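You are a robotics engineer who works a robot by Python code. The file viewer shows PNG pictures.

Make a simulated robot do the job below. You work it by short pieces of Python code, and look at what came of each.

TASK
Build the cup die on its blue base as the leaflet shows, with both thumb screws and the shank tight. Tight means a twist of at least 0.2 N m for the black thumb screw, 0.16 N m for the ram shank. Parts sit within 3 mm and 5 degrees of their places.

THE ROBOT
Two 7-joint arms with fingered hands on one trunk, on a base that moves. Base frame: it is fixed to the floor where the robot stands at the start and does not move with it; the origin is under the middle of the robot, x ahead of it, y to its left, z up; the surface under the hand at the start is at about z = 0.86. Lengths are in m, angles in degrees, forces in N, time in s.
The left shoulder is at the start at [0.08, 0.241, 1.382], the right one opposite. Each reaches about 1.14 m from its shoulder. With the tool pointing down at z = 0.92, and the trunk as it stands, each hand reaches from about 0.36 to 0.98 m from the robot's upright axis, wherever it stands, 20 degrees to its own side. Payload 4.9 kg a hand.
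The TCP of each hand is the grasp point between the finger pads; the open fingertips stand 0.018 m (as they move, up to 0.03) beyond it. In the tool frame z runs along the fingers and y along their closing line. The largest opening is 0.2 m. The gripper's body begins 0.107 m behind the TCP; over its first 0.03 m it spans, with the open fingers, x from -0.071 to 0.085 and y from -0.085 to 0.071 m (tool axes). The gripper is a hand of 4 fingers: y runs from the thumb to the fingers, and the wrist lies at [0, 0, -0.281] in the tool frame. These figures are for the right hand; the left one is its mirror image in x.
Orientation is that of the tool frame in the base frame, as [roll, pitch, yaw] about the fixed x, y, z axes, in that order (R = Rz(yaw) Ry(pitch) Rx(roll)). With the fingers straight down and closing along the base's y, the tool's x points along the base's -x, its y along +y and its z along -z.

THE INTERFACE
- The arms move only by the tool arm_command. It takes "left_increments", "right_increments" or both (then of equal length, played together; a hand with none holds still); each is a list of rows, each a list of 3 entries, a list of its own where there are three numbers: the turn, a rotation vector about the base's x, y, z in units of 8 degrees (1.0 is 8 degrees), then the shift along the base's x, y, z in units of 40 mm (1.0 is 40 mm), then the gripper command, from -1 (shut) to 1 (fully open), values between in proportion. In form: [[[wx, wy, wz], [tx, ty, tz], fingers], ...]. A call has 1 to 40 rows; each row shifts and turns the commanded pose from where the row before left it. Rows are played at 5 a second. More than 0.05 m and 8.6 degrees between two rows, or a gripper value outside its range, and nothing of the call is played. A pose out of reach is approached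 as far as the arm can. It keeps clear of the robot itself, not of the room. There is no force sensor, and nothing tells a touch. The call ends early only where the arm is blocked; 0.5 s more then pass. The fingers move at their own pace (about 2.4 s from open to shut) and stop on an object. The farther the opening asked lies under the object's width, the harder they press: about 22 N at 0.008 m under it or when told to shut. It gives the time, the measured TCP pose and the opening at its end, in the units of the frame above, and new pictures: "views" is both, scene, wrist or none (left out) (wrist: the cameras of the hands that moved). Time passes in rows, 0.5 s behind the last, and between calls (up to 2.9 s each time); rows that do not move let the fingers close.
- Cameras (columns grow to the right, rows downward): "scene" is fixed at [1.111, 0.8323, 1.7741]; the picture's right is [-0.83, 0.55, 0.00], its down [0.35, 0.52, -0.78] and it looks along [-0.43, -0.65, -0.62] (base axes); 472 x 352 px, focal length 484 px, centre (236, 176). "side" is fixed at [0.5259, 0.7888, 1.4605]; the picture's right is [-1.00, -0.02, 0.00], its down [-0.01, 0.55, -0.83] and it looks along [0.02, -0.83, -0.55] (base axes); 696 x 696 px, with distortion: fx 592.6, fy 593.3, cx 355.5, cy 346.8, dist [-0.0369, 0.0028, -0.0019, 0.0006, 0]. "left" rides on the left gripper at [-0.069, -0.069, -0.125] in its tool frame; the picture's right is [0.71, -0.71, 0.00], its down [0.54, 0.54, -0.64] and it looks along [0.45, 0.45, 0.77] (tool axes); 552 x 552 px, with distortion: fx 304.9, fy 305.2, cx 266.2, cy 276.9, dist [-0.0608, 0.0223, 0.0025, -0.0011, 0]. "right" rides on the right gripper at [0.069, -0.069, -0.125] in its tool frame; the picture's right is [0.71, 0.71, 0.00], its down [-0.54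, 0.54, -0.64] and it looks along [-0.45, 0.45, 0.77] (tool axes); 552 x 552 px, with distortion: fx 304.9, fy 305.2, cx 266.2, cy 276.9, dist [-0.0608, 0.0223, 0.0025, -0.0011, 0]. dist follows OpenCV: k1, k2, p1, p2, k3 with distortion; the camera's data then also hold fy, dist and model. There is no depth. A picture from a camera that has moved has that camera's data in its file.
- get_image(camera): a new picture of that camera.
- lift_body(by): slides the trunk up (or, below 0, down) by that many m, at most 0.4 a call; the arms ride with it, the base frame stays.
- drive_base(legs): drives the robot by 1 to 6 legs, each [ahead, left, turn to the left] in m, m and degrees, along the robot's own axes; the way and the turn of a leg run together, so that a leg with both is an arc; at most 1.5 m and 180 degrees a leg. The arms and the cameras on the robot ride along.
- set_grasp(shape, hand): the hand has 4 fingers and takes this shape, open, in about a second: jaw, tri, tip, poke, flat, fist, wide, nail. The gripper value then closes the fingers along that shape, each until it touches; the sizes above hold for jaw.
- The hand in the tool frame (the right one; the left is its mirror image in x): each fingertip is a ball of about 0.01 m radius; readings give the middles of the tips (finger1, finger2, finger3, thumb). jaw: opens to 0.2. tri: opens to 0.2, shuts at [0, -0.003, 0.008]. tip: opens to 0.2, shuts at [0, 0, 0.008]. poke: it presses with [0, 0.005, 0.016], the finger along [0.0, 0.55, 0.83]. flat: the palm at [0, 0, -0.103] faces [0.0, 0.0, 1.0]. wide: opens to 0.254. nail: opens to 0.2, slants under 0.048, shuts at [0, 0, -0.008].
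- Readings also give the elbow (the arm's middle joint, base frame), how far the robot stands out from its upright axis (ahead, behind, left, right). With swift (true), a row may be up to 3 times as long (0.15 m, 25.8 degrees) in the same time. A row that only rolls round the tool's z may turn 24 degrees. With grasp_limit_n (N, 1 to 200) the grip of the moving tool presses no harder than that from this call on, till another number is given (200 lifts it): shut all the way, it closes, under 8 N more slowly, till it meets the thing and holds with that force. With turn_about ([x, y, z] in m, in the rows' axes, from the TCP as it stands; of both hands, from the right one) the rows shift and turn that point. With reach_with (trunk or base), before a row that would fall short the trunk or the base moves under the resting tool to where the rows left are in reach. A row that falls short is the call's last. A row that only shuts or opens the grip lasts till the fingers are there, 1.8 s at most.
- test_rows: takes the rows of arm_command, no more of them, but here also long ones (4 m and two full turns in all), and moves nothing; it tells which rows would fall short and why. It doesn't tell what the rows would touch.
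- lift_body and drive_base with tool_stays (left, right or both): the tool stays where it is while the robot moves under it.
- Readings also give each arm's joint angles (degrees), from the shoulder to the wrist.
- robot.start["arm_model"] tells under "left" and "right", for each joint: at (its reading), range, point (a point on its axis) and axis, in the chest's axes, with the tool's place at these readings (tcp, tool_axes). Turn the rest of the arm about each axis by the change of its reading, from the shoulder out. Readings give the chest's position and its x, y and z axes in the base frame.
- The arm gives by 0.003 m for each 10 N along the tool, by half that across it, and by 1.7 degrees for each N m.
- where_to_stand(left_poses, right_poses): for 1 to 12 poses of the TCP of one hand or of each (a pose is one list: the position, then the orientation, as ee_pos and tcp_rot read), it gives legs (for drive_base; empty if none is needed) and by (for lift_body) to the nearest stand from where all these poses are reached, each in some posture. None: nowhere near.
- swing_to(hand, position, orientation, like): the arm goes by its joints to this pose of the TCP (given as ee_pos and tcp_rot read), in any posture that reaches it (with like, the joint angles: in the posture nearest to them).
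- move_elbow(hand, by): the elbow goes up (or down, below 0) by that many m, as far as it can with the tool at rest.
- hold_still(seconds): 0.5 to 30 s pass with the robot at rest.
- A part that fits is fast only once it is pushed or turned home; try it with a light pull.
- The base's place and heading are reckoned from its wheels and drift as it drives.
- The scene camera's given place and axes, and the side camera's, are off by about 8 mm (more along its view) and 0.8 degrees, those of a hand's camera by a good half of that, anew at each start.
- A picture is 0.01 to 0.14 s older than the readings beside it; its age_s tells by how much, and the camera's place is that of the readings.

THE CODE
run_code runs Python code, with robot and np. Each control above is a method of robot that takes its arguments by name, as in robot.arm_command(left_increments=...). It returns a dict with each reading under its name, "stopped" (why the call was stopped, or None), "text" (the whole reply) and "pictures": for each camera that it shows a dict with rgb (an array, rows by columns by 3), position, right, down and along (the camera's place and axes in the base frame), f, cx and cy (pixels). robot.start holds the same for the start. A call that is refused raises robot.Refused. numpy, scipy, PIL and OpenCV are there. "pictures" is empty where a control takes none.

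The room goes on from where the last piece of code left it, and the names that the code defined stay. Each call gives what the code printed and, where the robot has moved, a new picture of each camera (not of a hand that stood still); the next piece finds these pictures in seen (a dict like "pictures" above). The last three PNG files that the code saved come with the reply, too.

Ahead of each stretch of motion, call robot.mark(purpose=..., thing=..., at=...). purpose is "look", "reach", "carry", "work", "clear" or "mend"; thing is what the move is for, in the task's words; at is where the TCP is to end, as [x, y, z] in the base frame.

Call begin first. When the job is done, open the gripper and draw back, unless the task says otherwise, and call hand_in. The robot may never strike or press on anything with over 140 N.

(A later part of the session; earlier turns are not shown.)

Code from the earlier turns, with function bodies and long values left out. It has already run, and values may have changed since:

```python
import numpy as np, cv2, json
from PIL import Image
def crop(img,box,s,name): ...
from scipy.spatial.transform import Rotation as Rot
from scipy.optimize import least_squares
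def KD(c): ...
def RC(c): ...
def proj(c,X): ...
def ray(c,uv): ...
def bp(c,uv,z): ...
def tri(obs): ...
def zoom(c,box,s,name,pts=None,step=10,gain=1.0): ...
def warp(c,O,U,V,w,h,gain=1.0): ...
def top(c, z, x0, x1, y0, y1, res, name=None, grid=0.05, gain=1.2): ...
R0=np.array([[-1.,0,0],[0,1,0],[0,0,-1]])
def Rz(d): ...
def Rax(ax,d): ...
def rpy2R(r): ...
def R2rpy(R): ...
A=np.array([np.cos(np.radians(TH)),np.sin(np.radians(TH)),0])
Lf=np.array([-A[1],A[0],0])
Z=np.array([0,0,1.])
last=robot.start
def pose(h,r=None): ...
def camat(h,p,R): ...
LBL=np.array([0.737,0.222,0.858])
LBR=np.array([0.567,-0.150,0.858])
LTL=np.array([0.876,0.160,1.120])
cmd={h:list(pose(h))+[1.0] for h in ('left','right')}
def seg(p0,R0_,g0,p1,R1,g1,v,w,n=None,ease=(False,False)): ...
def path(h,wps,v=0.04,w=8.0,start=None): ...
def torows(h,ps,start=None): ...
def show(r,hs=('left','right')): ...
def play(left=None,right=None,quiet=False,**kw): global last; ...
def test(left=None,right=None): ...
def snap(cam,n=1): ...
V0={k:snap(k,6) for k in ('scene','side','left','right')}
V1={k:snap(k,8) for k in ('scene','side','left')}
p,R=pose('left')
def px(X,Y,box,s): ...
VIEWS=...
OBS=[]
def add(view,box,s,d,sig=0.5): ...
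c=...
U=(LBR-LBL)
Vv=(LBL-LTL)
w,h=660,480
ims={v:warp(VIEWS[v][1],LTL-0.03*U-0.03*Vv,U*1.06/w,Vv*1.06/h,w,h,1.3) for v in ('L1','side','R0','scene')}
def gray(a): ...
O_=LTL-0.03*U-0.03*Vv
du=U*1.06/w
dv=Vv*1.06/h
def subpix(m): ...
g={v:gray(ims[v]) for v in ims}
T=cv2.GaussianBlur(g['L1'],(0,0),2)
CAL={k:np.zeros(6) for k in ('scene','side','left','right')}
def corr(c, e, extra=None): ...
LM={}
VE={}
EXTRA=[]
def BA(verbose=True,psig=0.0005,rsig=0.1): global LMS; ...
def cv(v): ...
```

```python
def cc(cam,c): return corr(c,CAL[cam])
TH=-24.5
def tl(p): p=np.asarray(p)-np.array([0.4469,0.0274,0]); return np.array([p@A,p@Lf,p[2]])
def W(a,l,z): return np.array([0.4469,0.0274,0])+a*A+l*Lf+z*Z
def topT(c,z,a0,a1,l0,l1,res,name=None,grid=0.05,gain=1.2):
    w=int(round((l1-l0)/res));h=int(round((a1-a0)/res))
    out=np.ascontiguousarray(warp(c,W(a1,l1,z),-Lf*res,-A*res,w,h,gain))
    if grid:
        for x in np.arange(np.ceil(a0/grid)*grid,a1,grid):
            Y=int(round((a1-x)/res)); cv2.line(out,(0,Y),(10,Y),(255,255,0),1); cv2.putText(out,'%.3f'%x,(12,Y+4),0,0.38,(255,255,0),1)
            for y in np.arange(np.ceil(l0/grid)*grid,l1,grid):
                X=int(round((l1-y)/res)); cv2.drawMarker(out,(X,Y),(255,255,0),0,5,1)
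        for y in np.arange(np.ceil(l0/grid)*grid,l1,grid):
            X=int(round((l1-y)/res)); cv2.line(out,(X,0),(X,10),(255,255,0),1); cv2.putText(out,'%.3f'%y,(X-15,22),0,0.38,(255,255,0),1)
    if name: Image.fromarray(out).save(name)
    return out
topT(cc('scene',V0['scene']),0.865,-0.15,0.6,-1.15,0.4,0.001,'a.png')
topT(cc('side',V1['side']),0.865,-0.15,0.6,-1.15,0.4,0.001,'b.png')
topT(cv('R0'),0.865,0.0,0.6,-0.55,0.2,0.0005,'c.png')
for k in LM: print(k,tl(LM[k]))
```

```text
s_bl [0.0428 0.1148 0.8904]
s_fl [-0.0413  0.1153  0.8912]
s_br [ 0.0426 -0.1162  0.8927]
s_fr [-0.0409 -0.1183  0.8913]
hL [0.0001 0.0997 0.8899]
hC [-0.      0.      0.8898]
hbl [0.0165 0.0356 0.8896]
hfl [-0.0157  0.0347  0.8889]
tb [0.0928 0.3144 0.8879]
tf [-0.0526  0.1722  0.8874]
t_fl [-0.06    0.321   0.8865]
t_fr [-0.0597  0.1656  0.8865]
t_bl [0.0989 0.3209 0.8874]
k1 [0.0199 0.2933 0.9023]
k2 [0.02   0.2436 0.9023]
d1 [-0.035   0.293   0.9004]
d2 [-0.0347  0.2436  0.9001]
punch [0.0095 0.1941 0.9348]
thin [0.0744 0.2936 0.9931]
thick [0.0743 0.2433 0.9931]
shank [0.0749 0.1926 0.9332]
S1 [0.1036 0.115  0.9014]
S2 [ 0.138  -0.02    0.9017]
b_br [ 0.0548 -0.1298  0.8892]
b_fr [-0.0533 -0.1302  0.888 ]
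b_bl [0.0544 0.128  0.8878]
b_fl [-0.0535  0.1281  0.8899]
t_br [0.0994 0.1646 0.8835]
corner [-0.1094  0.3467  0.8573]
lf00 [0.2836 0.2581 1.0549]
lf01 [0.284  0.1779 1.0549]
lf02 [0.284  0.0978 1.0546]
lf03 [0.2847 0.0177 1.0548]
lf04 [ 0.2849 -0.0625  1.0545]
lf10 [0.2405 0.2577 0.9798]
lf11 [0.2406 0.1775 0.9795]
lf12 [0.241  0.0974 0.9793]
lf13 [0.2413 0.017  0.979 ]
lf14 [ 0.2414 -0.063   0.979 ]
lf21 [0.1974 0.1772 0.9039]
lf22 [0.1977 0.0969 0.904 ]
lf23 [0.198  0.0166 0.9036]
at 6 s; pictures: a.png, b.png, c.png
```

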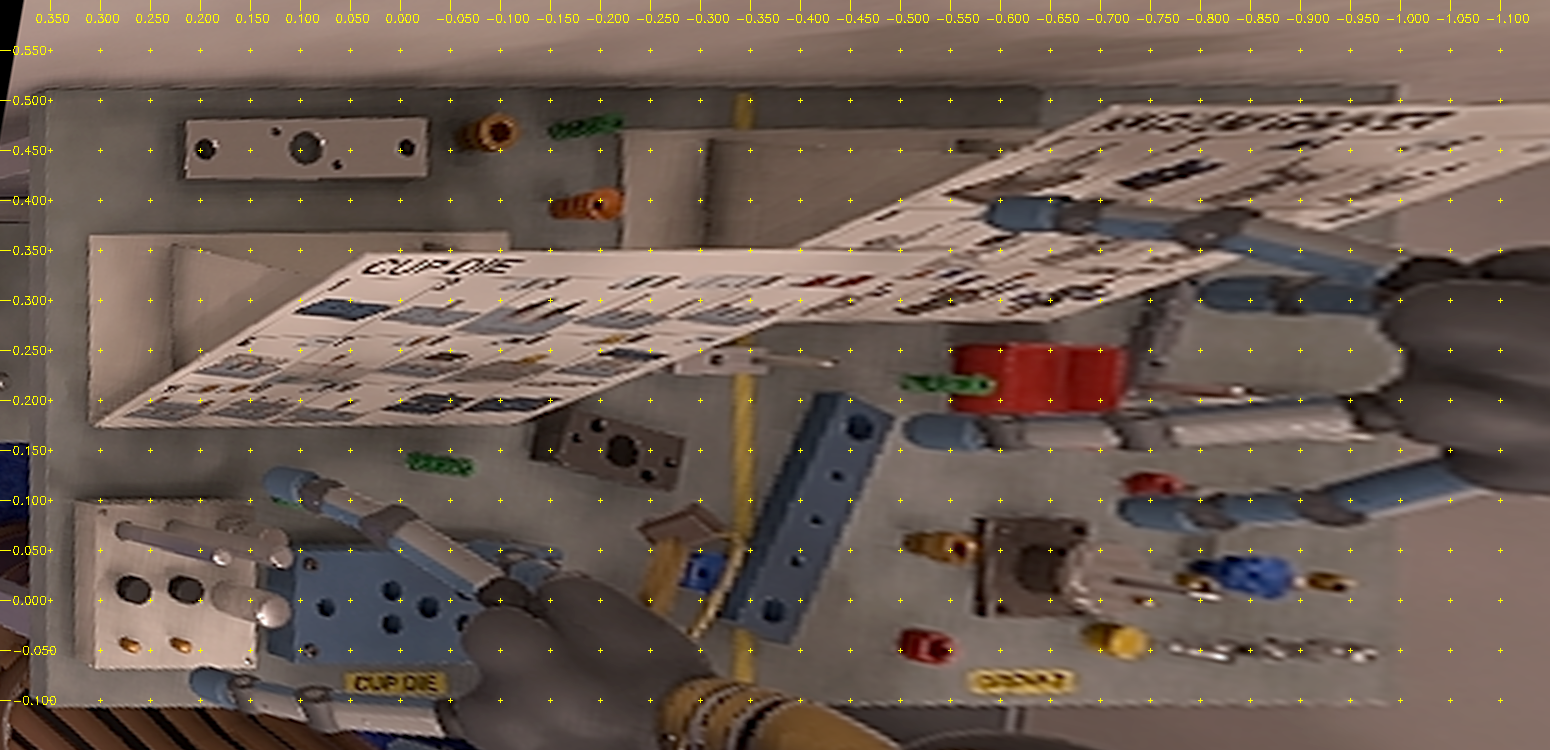

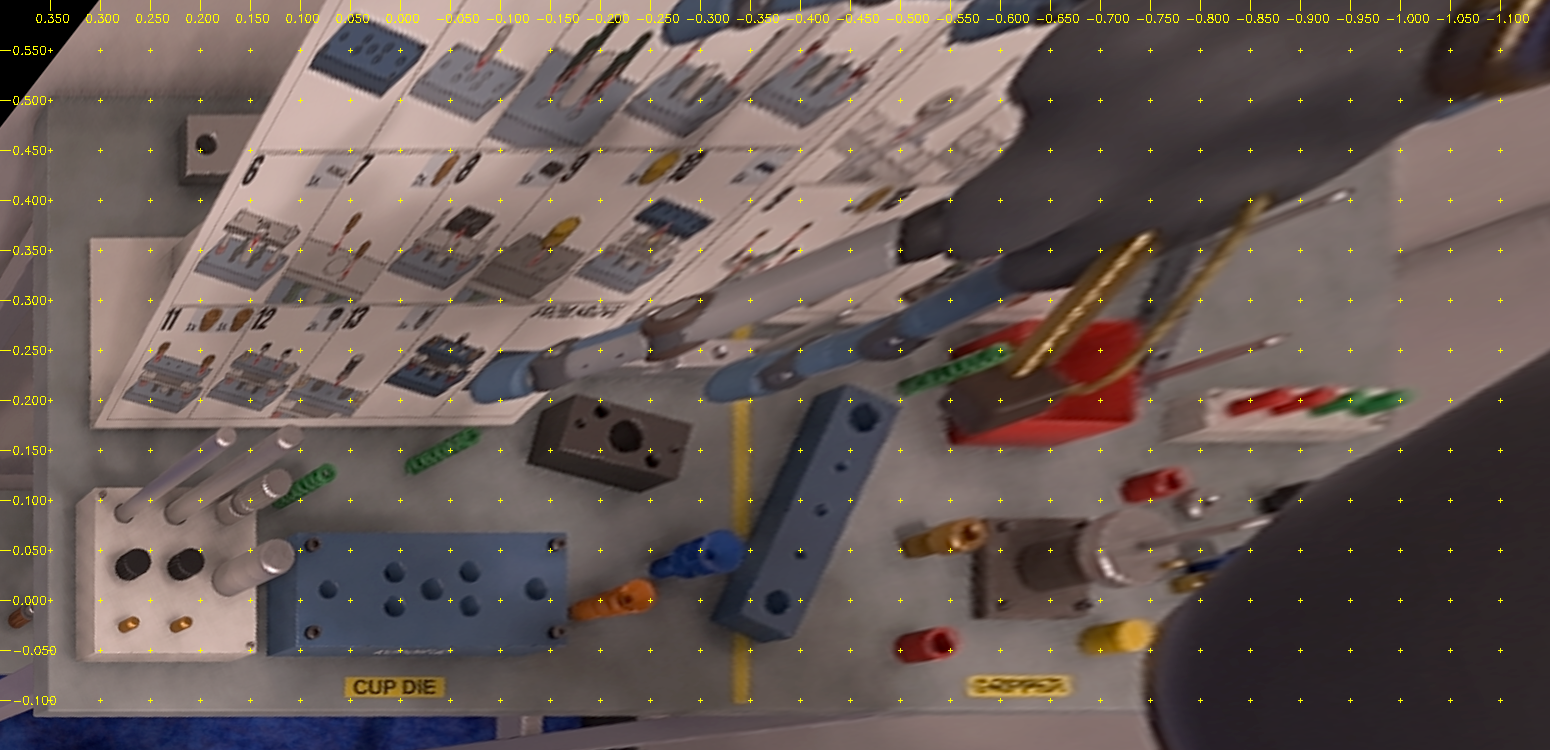

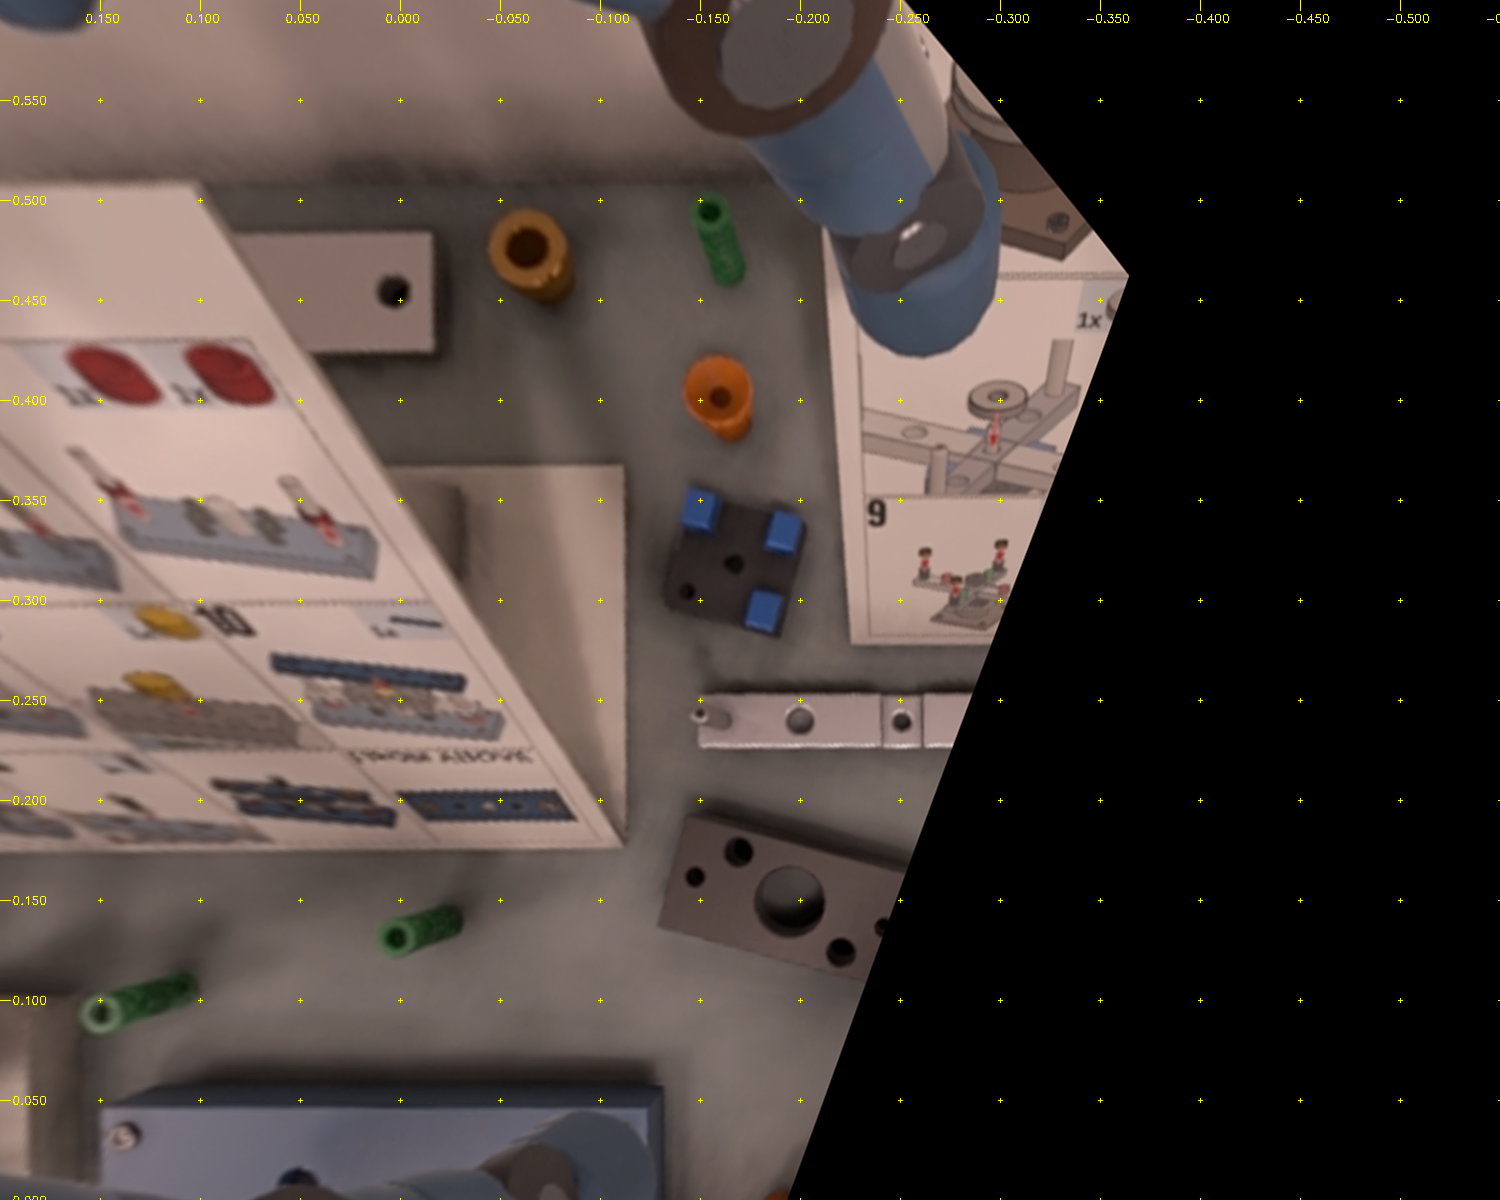

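```python
zoom(V1['side'],(0,380,300,696),4,'a.png',gain=1.6,step=20)
zoom(V0['scene'],(30,0,200,352),4,'b.png',gain=1.6,step=20)
zoom(V0['side'],(130,0,450,470),3,'c.png',gain=1.4,step=20)
```

```text
at 6 s; pictures: a.png, b.png, c.png
```

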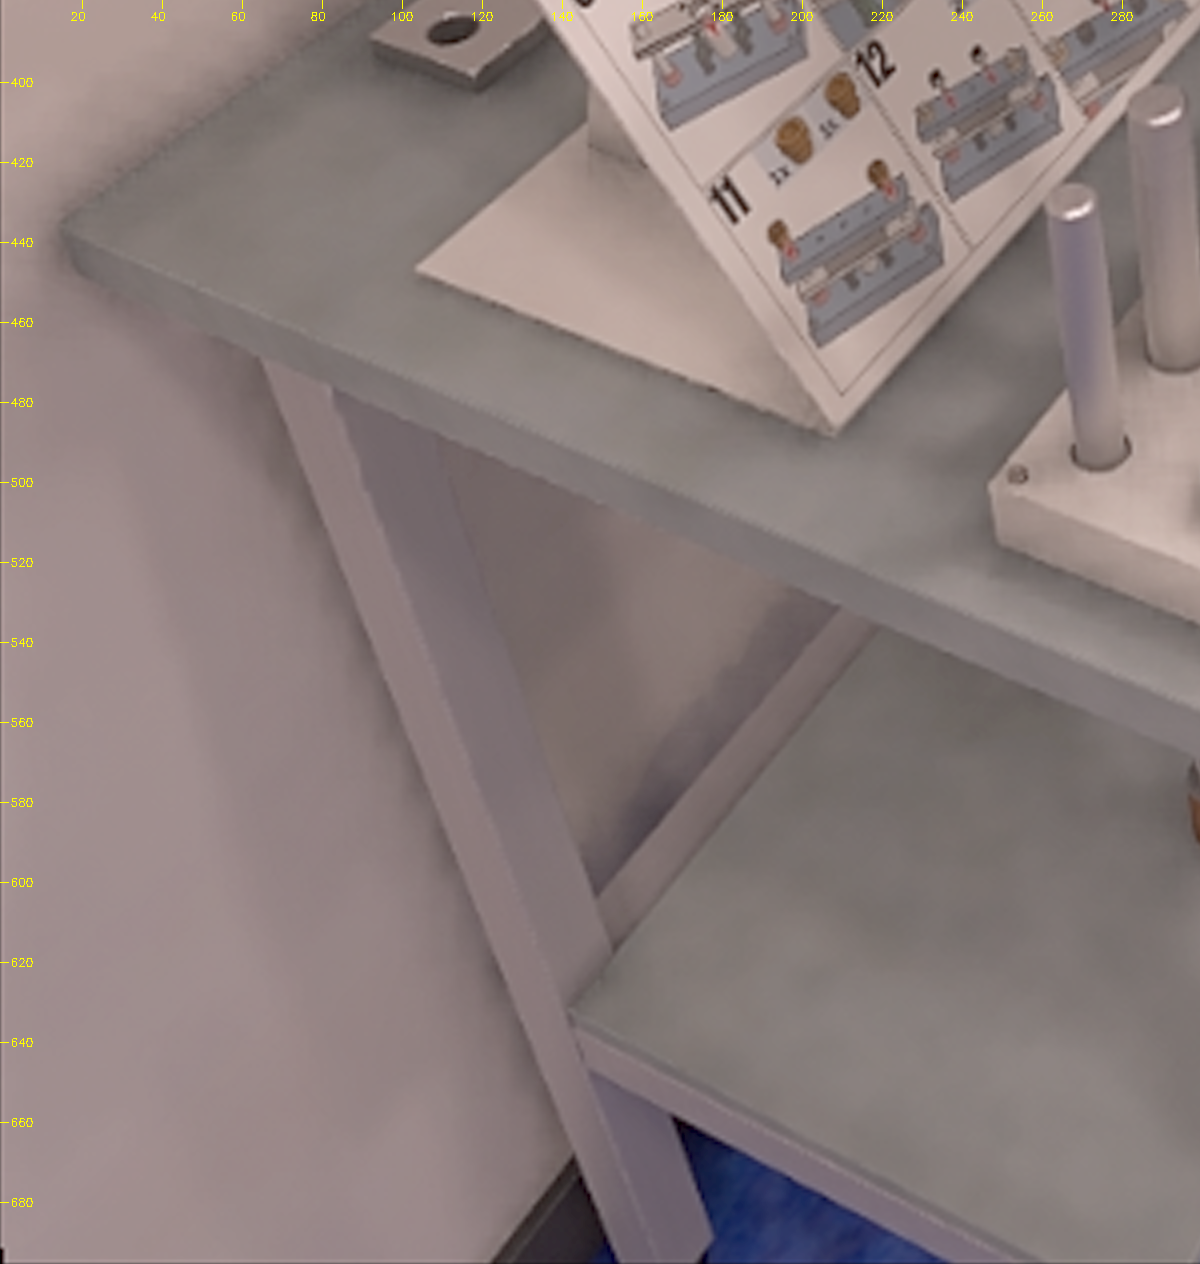

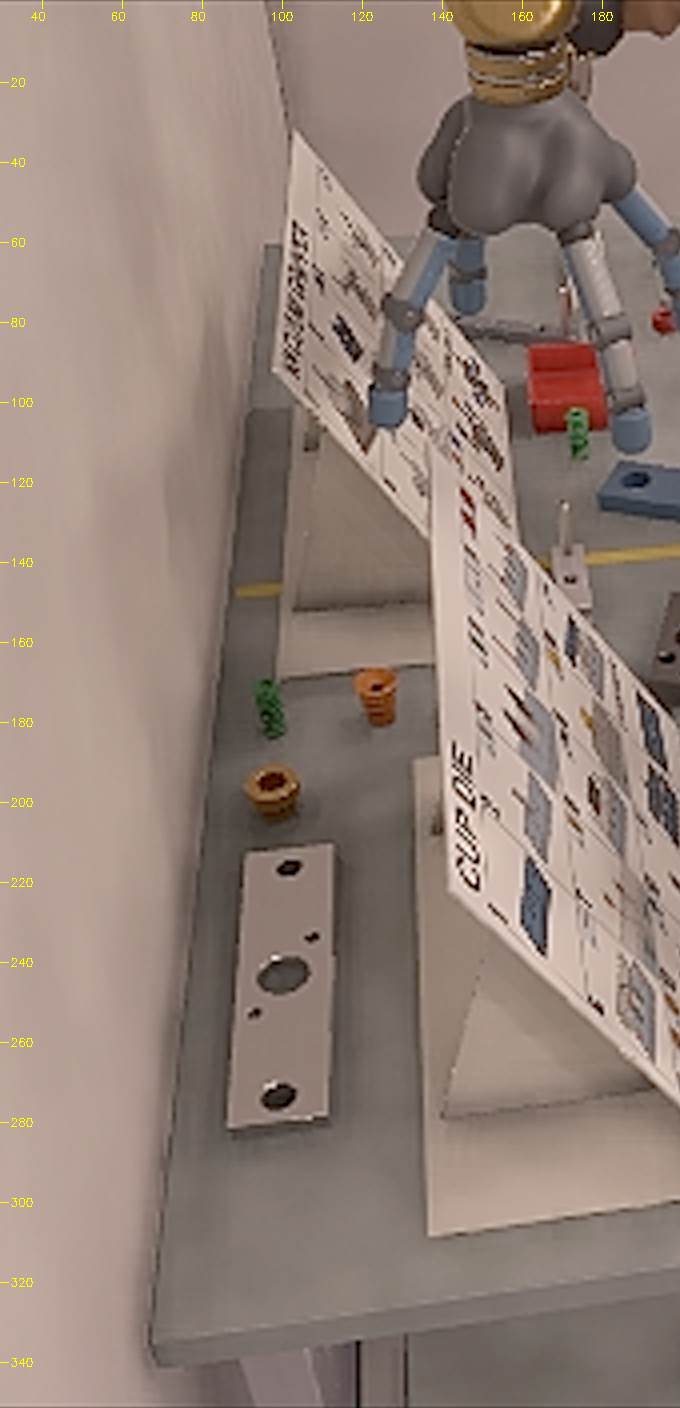

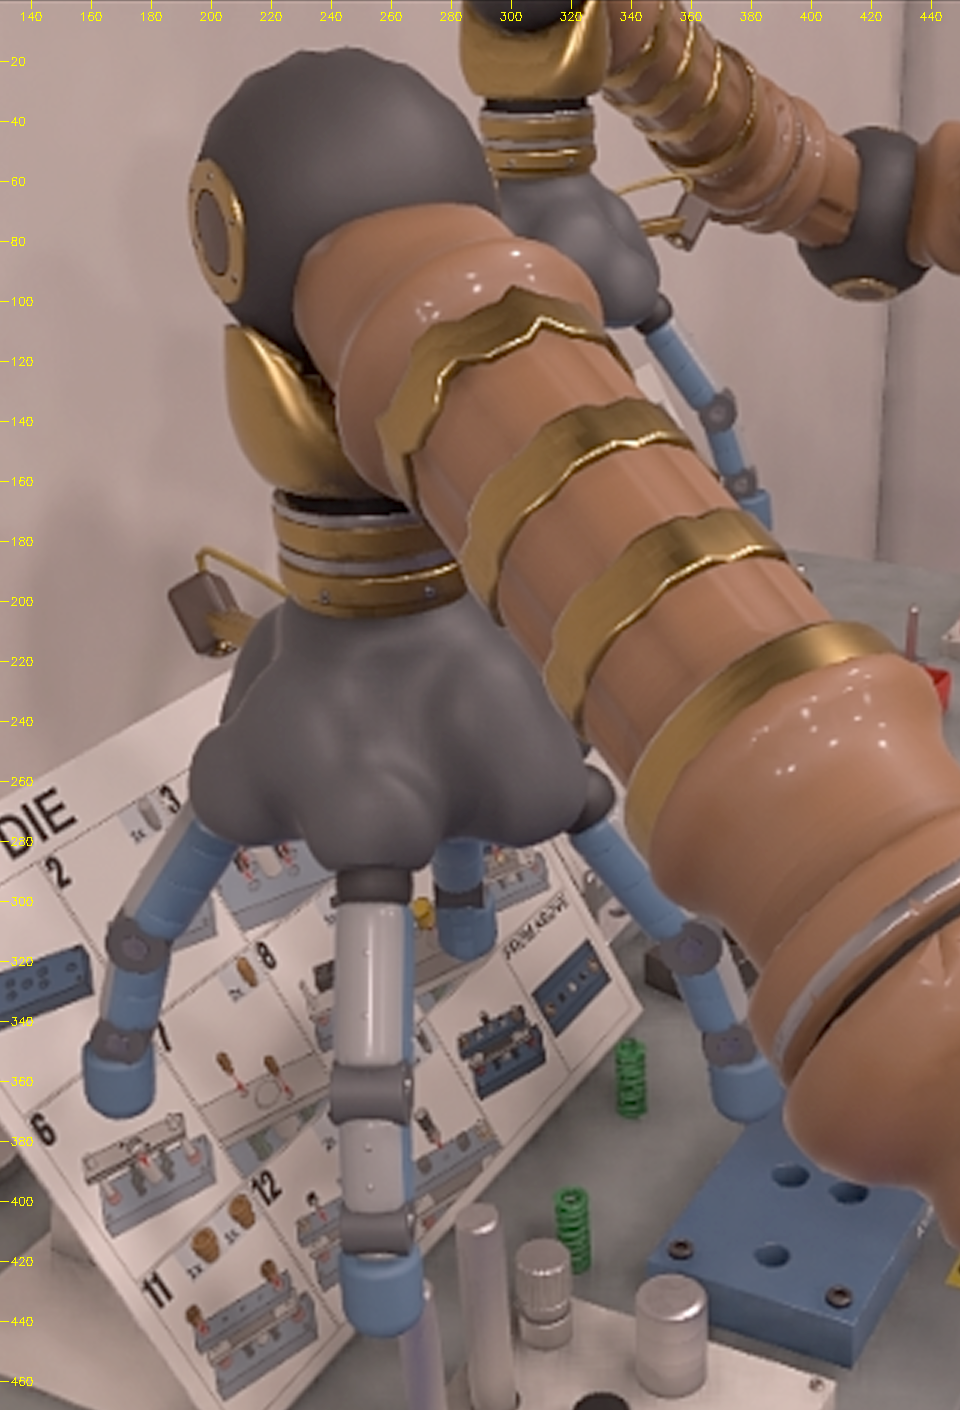

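```python
sd=cc('side',V0['side']); sc=cc('scene',V0['scene'])
for X,Y in ((588,1262),(604,1243),(678,1150)): print('floor',tl(bp(sd,px(X,Y,(0,380),4),0.0)))
# room corner from two vertical planes
d1=ray(sd,px(893,300,(130,0),3)); d2=ray(sc,px(278,60,(30,0),4))
t=np.linalg.solve(np.array([d1[:2],-d2[:2]]).T,(sc['position']-sd['position'])[:2]); print('room corner',tl(sd['position']+t[0]*d1))
print('table back corner',tl(tri([(sd,px(58,232,(0,380),4)),(sc,px(149,1342,(30,0),4))])[0]))
print('leaflet TL',tl(tri([(sd,(78.5,296)),(sc,px(449,888,(30,0),4))])[0]))
print('leaflet TR',tl(tri([(cv('R0'),px(319,914,(80,0),3)),(sc,px(430,452,(30,0),4))])[0]))
print('leaflet2 TL',tl(tri([(cc('side',V1['side']),(253,167)),(sc,px(273,370,(30,0),4))])[0]), tl(bp(sc,px(273,370,(30,0),4),1.125)),tl(bp(sc,px(294,128,(30,0),4),1.125)))
# finger joints of the left hand at the start, in the plane y=tcp
p0=np.array([0.6195,0.2755,1.107])
def onplane(c,uv,p,nrm): d=ray(c,uv); return c['position']+d*((p-c['position'])@nrm)/(d@nrm)
for nm,(X,Y) in dict(tip=(119,1092),j3=(119,1040),j2=(137,940),base=(215,810),j3r=(732,1043),j2r=(693,943),baser=(590,795),wristL=(190,200),wristR=(497,200),flL=(275,530),flR=(470,560)).items():
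    print(nm,onplane(sd,px(X,Y,(130,0),3),p0,np.array([0,1.,0]))-p0)
AM=robot.start['arm_model']
def fk(h,q,chest=None,axes=None):
    m=AM[h]; Rm=np.eye(3); t=np.zeros(3); pts=[]; axs=[]
    for i in range(7):
        P_=np.array(m['point'][i]); ax=np.array(m['axis'][i]); ax=ax/np.linalg.norm(ax)
        pts.append(Rm@P_+t); axs.append(Rm@ax)
        Ri=Rot.from_rotvec(ax*np.radians(q[i]-m['at'][i])).as_matrix()
        t=t+Rm@(P_-Ri@P_); Rm=Rm@Ri
    tcp=Rm@np.array(m['tcp'])+t; Rt=Rm@np.array(m['tool_axes']).T
    chest=np.array(last['chest position']) if chest is None else chest
    Ca=np.array(last['chest axes']).T if axes is None else axes
    return Ca@tcp+chest,Ca@Rt,np.array(pts)@Ca.T+chest
for h in ('left','right'):
    p,R,pts=fk(h,last[h+'_joint angles']); print(p,last[h+'_ee_pos'],R2rpy(R),last[h+'_tcp_rot'],pts[3],last[h+'_elbow'],pts[5],pts[1])
for nm,(a,l,z) in dict(plate=(0.452,0.10,0.875),B1=(0.46,-0.075,0.89),S3=(0.467,-0.163,0.9),S4=(0.213,-0.51,0.9),C2=(0.11,-0.735,0.88),pad=(-0.04,-0.695,0.88),C1=(-0.048,-0.51,0.88)).items(): print(nm,W(a,l,z))
```

```text
floor [0.5111 0.309  0.    ]
floor [0.51   0.2959 0.    ]
floor [0.5072 0.2307 0.    ]
room corner [ 0.5219 -1.5244  1.0163]
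table back corner [0.5143 0.3461 0.8536]
leaflet TL [0.3239 0.3057 1.1215]
leaflet TR [ 0.3277 -0.1069  1.1189]
leaflet2 TL [ 0.4299 -0.2321  1.1194] [ 0.4285 -0.221   1.125 ] [ 0.4298 -0.6493  1.125 ]
tip [ 0.1125 -0.     -0.0109]
j3 [ 0.1085 -0.      0.0114]
j2 [ 0.095 -0.     0.052]
base [ 0.0611 -0.      0.1006]
j3r [-0.1073 -0.      0.0115]
j2r [-0.0936 -0.      0.0516]
baser [-0.0607 -0.      0.1061]
wristL [ 0.0419 -0.      0.2817]
wristR [-0.041 -0.     0.281]
flL [ 0.03   -0.      0.1918]
flR [-0.0273 -0.      0.1827]
[0.5998 0.0596 1.1125] [0.6047, 0.0598, 1.1089] [157.5523 -20.5567  24.7381] [157.6, -20.5, 24.6] [0.4236 0.5271 1.4109] [0.4239, 0.5304, 1.4086] [0.4722 0.1189 1.3554] [0.0798 0.2393 1.3851]
[ 0.6035 -0.2128  1.1628] [0.6091, -0.2109, 1.1601] [-179.9484    0.2188  179.9651] [-180.0, -0.2, -180.0] [ 0.403  -0.5332  1.2718] [0.4014, -0.5325, 1.2752] [ 0.6024 -0.2125  1.4435] [ 0.0798 -0.2426  1.385 ]
plate [ 0.8997 -0.069   0.875 ]
B1 [ 0.8344 -0.2316  0.89  ]
S3 [ 0.8043 -0.3146  0.9   ]
S4 [ 0.4292 -0.525   0.9   ]
C2 [ 0.2422 -0.687   0.88  ]
pad [ 0.1223 -0.5884  0.88  ]
C1 [ 0.1917 -0.4168  0.88  ]
at 6 s; pictures: none, as the robot has not moved
```

```python
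def Rh(h,phi): return Rz(phi-(135 if h=='left' else 45)+TH)@R0
def G(op): return op/0.1-1
NOM={'left':(np.array([-0.069,-0.069,-0.125]),np.array([[0.70711,-0.70711,0],[0.54168,0.54168,-0.64279],[0.45452,0.45452,0.76604]])),
     'right':(np.array([0.069,-0.069,-0.125]),np.array([[0.70711,0.70711,0],[-0.54168,0.54168,-0.64279],[-0.45452,0.45452,0.76604]]))}
def campose(h,c):
    t,M=NOM[h]; R=RC(c).T@M; u,s,vt=np.linalg.svd(R); R=u@vt
    return c['position']-R@t,R
def camerr(h,c):
    p,R=campose(h,c); return np.round((p-cmd[h][0])*1000,1),np.round(np.degrees(Rot.from_matrix(R@cmd[h][1].T).as_rotvec()),2)
print('left',camerr('left',V1['left']))
c=snap('right'); print('right',c['position'],V0['right']['position'],camerr('right',c))
p=W(0.05,0.10,1.07)
ps=path('left',[dict(p=p,R=Rh('left',-55),g=G(0.17))])
t=test(left=ps)
robot.mark(purpose='reach',thing='punch',at=W(0.0095,0.194,0.926).tolist())
r=play(left=ps)
c=snap('left',4); VIEWS['L2']=('left',c); print(camerr('left',c))
zoom(c,(0,0,552,400),2.6,'a.png',pts=[proj(cv('L2'),LM[k]) for k in LM],step=20,gain=1.2)
```

```text
left (array([-1.2, -2. ,  0.6]), array([-0.17,  0.26,  0.04]))
right [ 0.5385 -0.2809  1.2844] [ 0.5396 -0.2792  1.2833] (array([-2.1, -1.5, -0.6]), array([ 0.02, -0.06, -0.03]))
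every row is in reach
left fingertips at the last pose, as now bent (base frame): [[0.442, 0.159, 1.062], [0.47, 0.006, 1.062], [0.623, 0.034, 1.062], [0.594, 0.187, 1.062]]
t 8.7 stopped None
left pos [0.5306 0.0959 1.0698] err mm [-3.3 -1.8 -0.2] rot err [ 0.3 -0.1  0.3] open 0.1687 q [39.1, 102.0, -101.6, 125.5, 92.9, -73.8, -39.5]
(array([-3. , -2.2, -1.1]), array([ 0.21, -0.05,  0.37]))
at 9 s; pictures: scene, left, side, a.png
```

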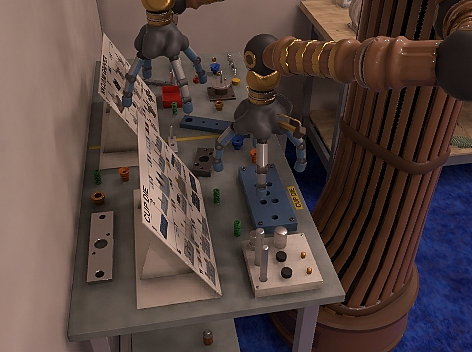

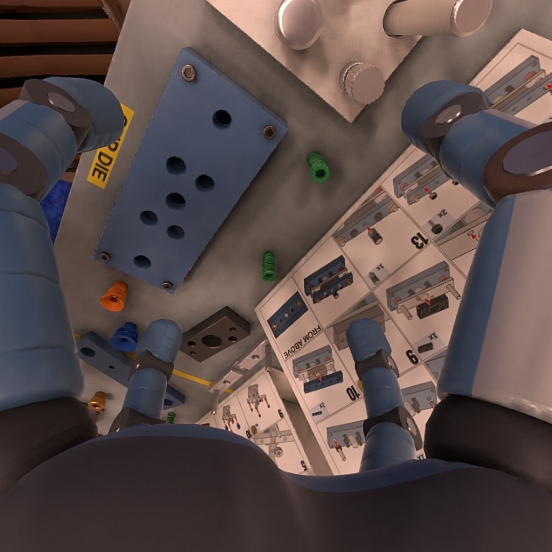

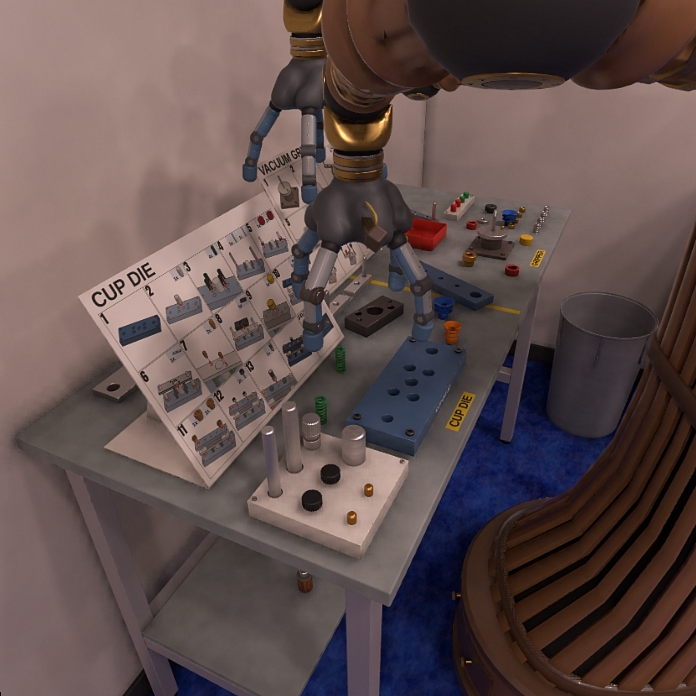

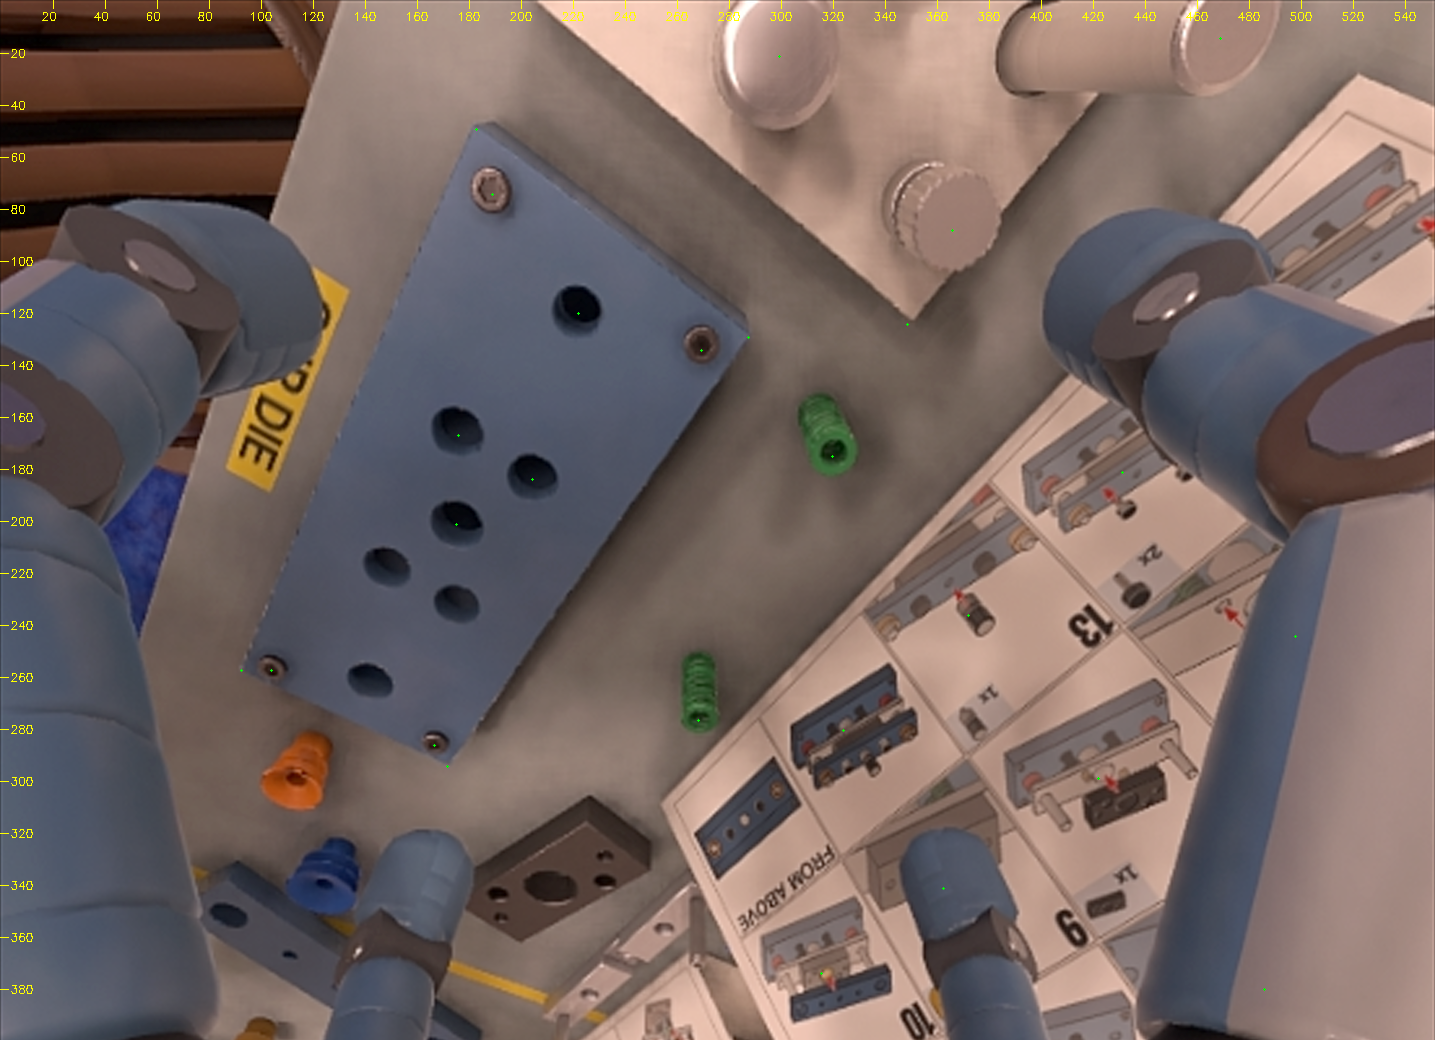

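```python
from scipy.ndimage import map_coordinates, gaussian_filter1d
def fitcirc(c,C,r,dr=0.0025,sign=0,arc=None,fixr=False,it=2,chan=None,ret=False):
    # circle in a level plane; arc: (from,to) degrees in table axes (0=+a, 90=+l)
    img=c['rgb'].astype(float); C=np.array(C,float)
    img=img.mean(2) if chan is None else img@np.array(chan,float)
    th=np.radians(np.arange(0,360,5) if arc is None else np.concatenate([np.arange(a,b,4) for a,b in np.reshape(arc,(-1,2))]))
    D=np.cos(th)[:,None]*A+np.sin(th)[:,None]*Lf
    for i in range(it):
        rs=r+np.linspace(-dr,dr,61)
        uv=proj(c,C+D[:,None,:]*rs[None,:,None])
        v=map_coordinates(img,[uv[...,1],uv[...,0]],order=3,mode='nearest')
        gr=gaussian_filter1d(v,1.5,axis=1,order=1); gr=np.abs(gr) if sign==0 else gr*sign
        k=gr[:,3:-3].argmax(1)+3; wt=np.clip(gr[np.arange(len(k)),k],0,None); wt=np.minimum(wt/(np.median(wt)+1e-9),1)
        Pp=C+D*rs[k][:,None]
        def f(x): return wt*(np.hypot(Pp[:,0]-x[0],Pp[:,1]-x[1])-(r if fixr else x[2]))
        s=least_squares(f,[C[0],C[1],r],loss='cauchy',f_scale=0.0002,x_scale=0.001)
        C[:2]=s.x[:2]; r=r if fixr else s.x[2]; dr*=0.6
    e=np.median(np.abs(f(s.x)))
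    if ret: return C,r,e,proj(c,Pp)
    return C,r,e
def setobs(view,k,uv,sig):
    OBS[:]=[o for o in OBS if not(o[0]==view and o[1]==k)]; OBS.append((view,k,np.array(uv),sig))
HOLES=dict(hL=(0,0.1),hR=(0,-0.1),hC=(0,0),hbl=(0.016,0.035),hfl=(-0.016,0.035),hbr=(0.016,-0.035),hfr=(-0.016,-0.035))
def holes(view,names=None,sig=0.2,z=0.889,dr=0.004):
    c=cv(view); out=[]
    for k in names or HOLES:
        C,r,e,pp=fitcirc(c,LM[k] if k in LM else W(*HOLES[k],z),0.009,dr,sign=1,it=3,ret=True); out+=list(pp)
        print(view,k,tl(C),'dia',round(2000*r,1),'e',round(e*1000,2)); setobs(view,k,proj(c,C),sig)
    return out
pp=holes('L2'); zoom(VIEWS['L2'][1],(80,40,300,300),5,'a.png',pts=pp,step=20,gain=1.3)
pp=holes('side',sig=0.3); zoom(VIEWS['side'][1],(340,330,470,450),8,'b.png',pts=pp,step=20,gain=1.3)
c=snap('right',4)
for box in ((300,0,370,120),(130,130,250,240),(330,170,420,280)):
    x0,y0,x1,y1=box
    m=cv2.matchTemplate(gray(c['rgb'])[y0:y1+5,x0-5:x1+5],gray(V0['right']['rgb'])[y0+5:y1,x0:x1],cv2.TM_CCOEFF_NORMED); o,s_=subpix(m)
    uv=np.array([(x0+x1)/2,(y0+y1)/2]); X=bp(V0['right'],uv,0.87)
    print('seen shift',o-5,'predicted',proj(c,X)-uv)
print(last['left_fingertips'])
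```

```text
L2 hL [-0.0007  0.0998  0.8899] dia 17.1 e 0.14
L2 hR [ 0.0007 -0.0999  0.889 ] dia 21.5 e 0.14
L2 hC [0.0001 0.0003 0.8898] dia 21.4 e 0.19
L2 hbl [0.0163 0.036  0.8896] dia 19.9 e 0.16
L2 hfl [-0.0165  0.0356  0.8889] dia 19.9 e 0.13
L2 hbr [ 0.0169 -0.0359  0.889 ] dia 20.1 e 0.09
L2 hfr [-0.0162 -0.036   0.889 ] dia 20.0 e 0.12
side hL [-0.0003  0.1     0.8899] dia 17.1 e 0.21
side hR [ 0.0008 -0.1011  0.889 ] dia 21.7 e 0.17
side hC [-0.0001  0.0001  0.8898] dia 21.1 e 0.22
side hbl [0.0162 0.0358 0.8896] dia 19.7 e 0.25
side hfl [-0.0165  0.0349  0.8889] dia 19.1 e 0.26
side hbr [ 0.0173 -0.0374  0.889 ] dia 20.3 e 0.19
side hfr [-0.0156 -0.0373  0.889 ] dia 20.1 e 0.22
seen shift [-0.0954  0.7707] predicted [-0.0443  2.2927]
seen shift [-0.0078  0.5362] predicted [0.8069 1.3577]
seen shift [-0.0864  0.4535] predicted [-0.0972  0.8471]
[[-0.0946, 0.0, 0.0081], [-0.0004, 0.0951, 0.0083], [0.0942, 0.0001, 0.0085], [0.0007, -0.0948, 0.0081]]
at 9 s; pictures: a.png, b.png
```

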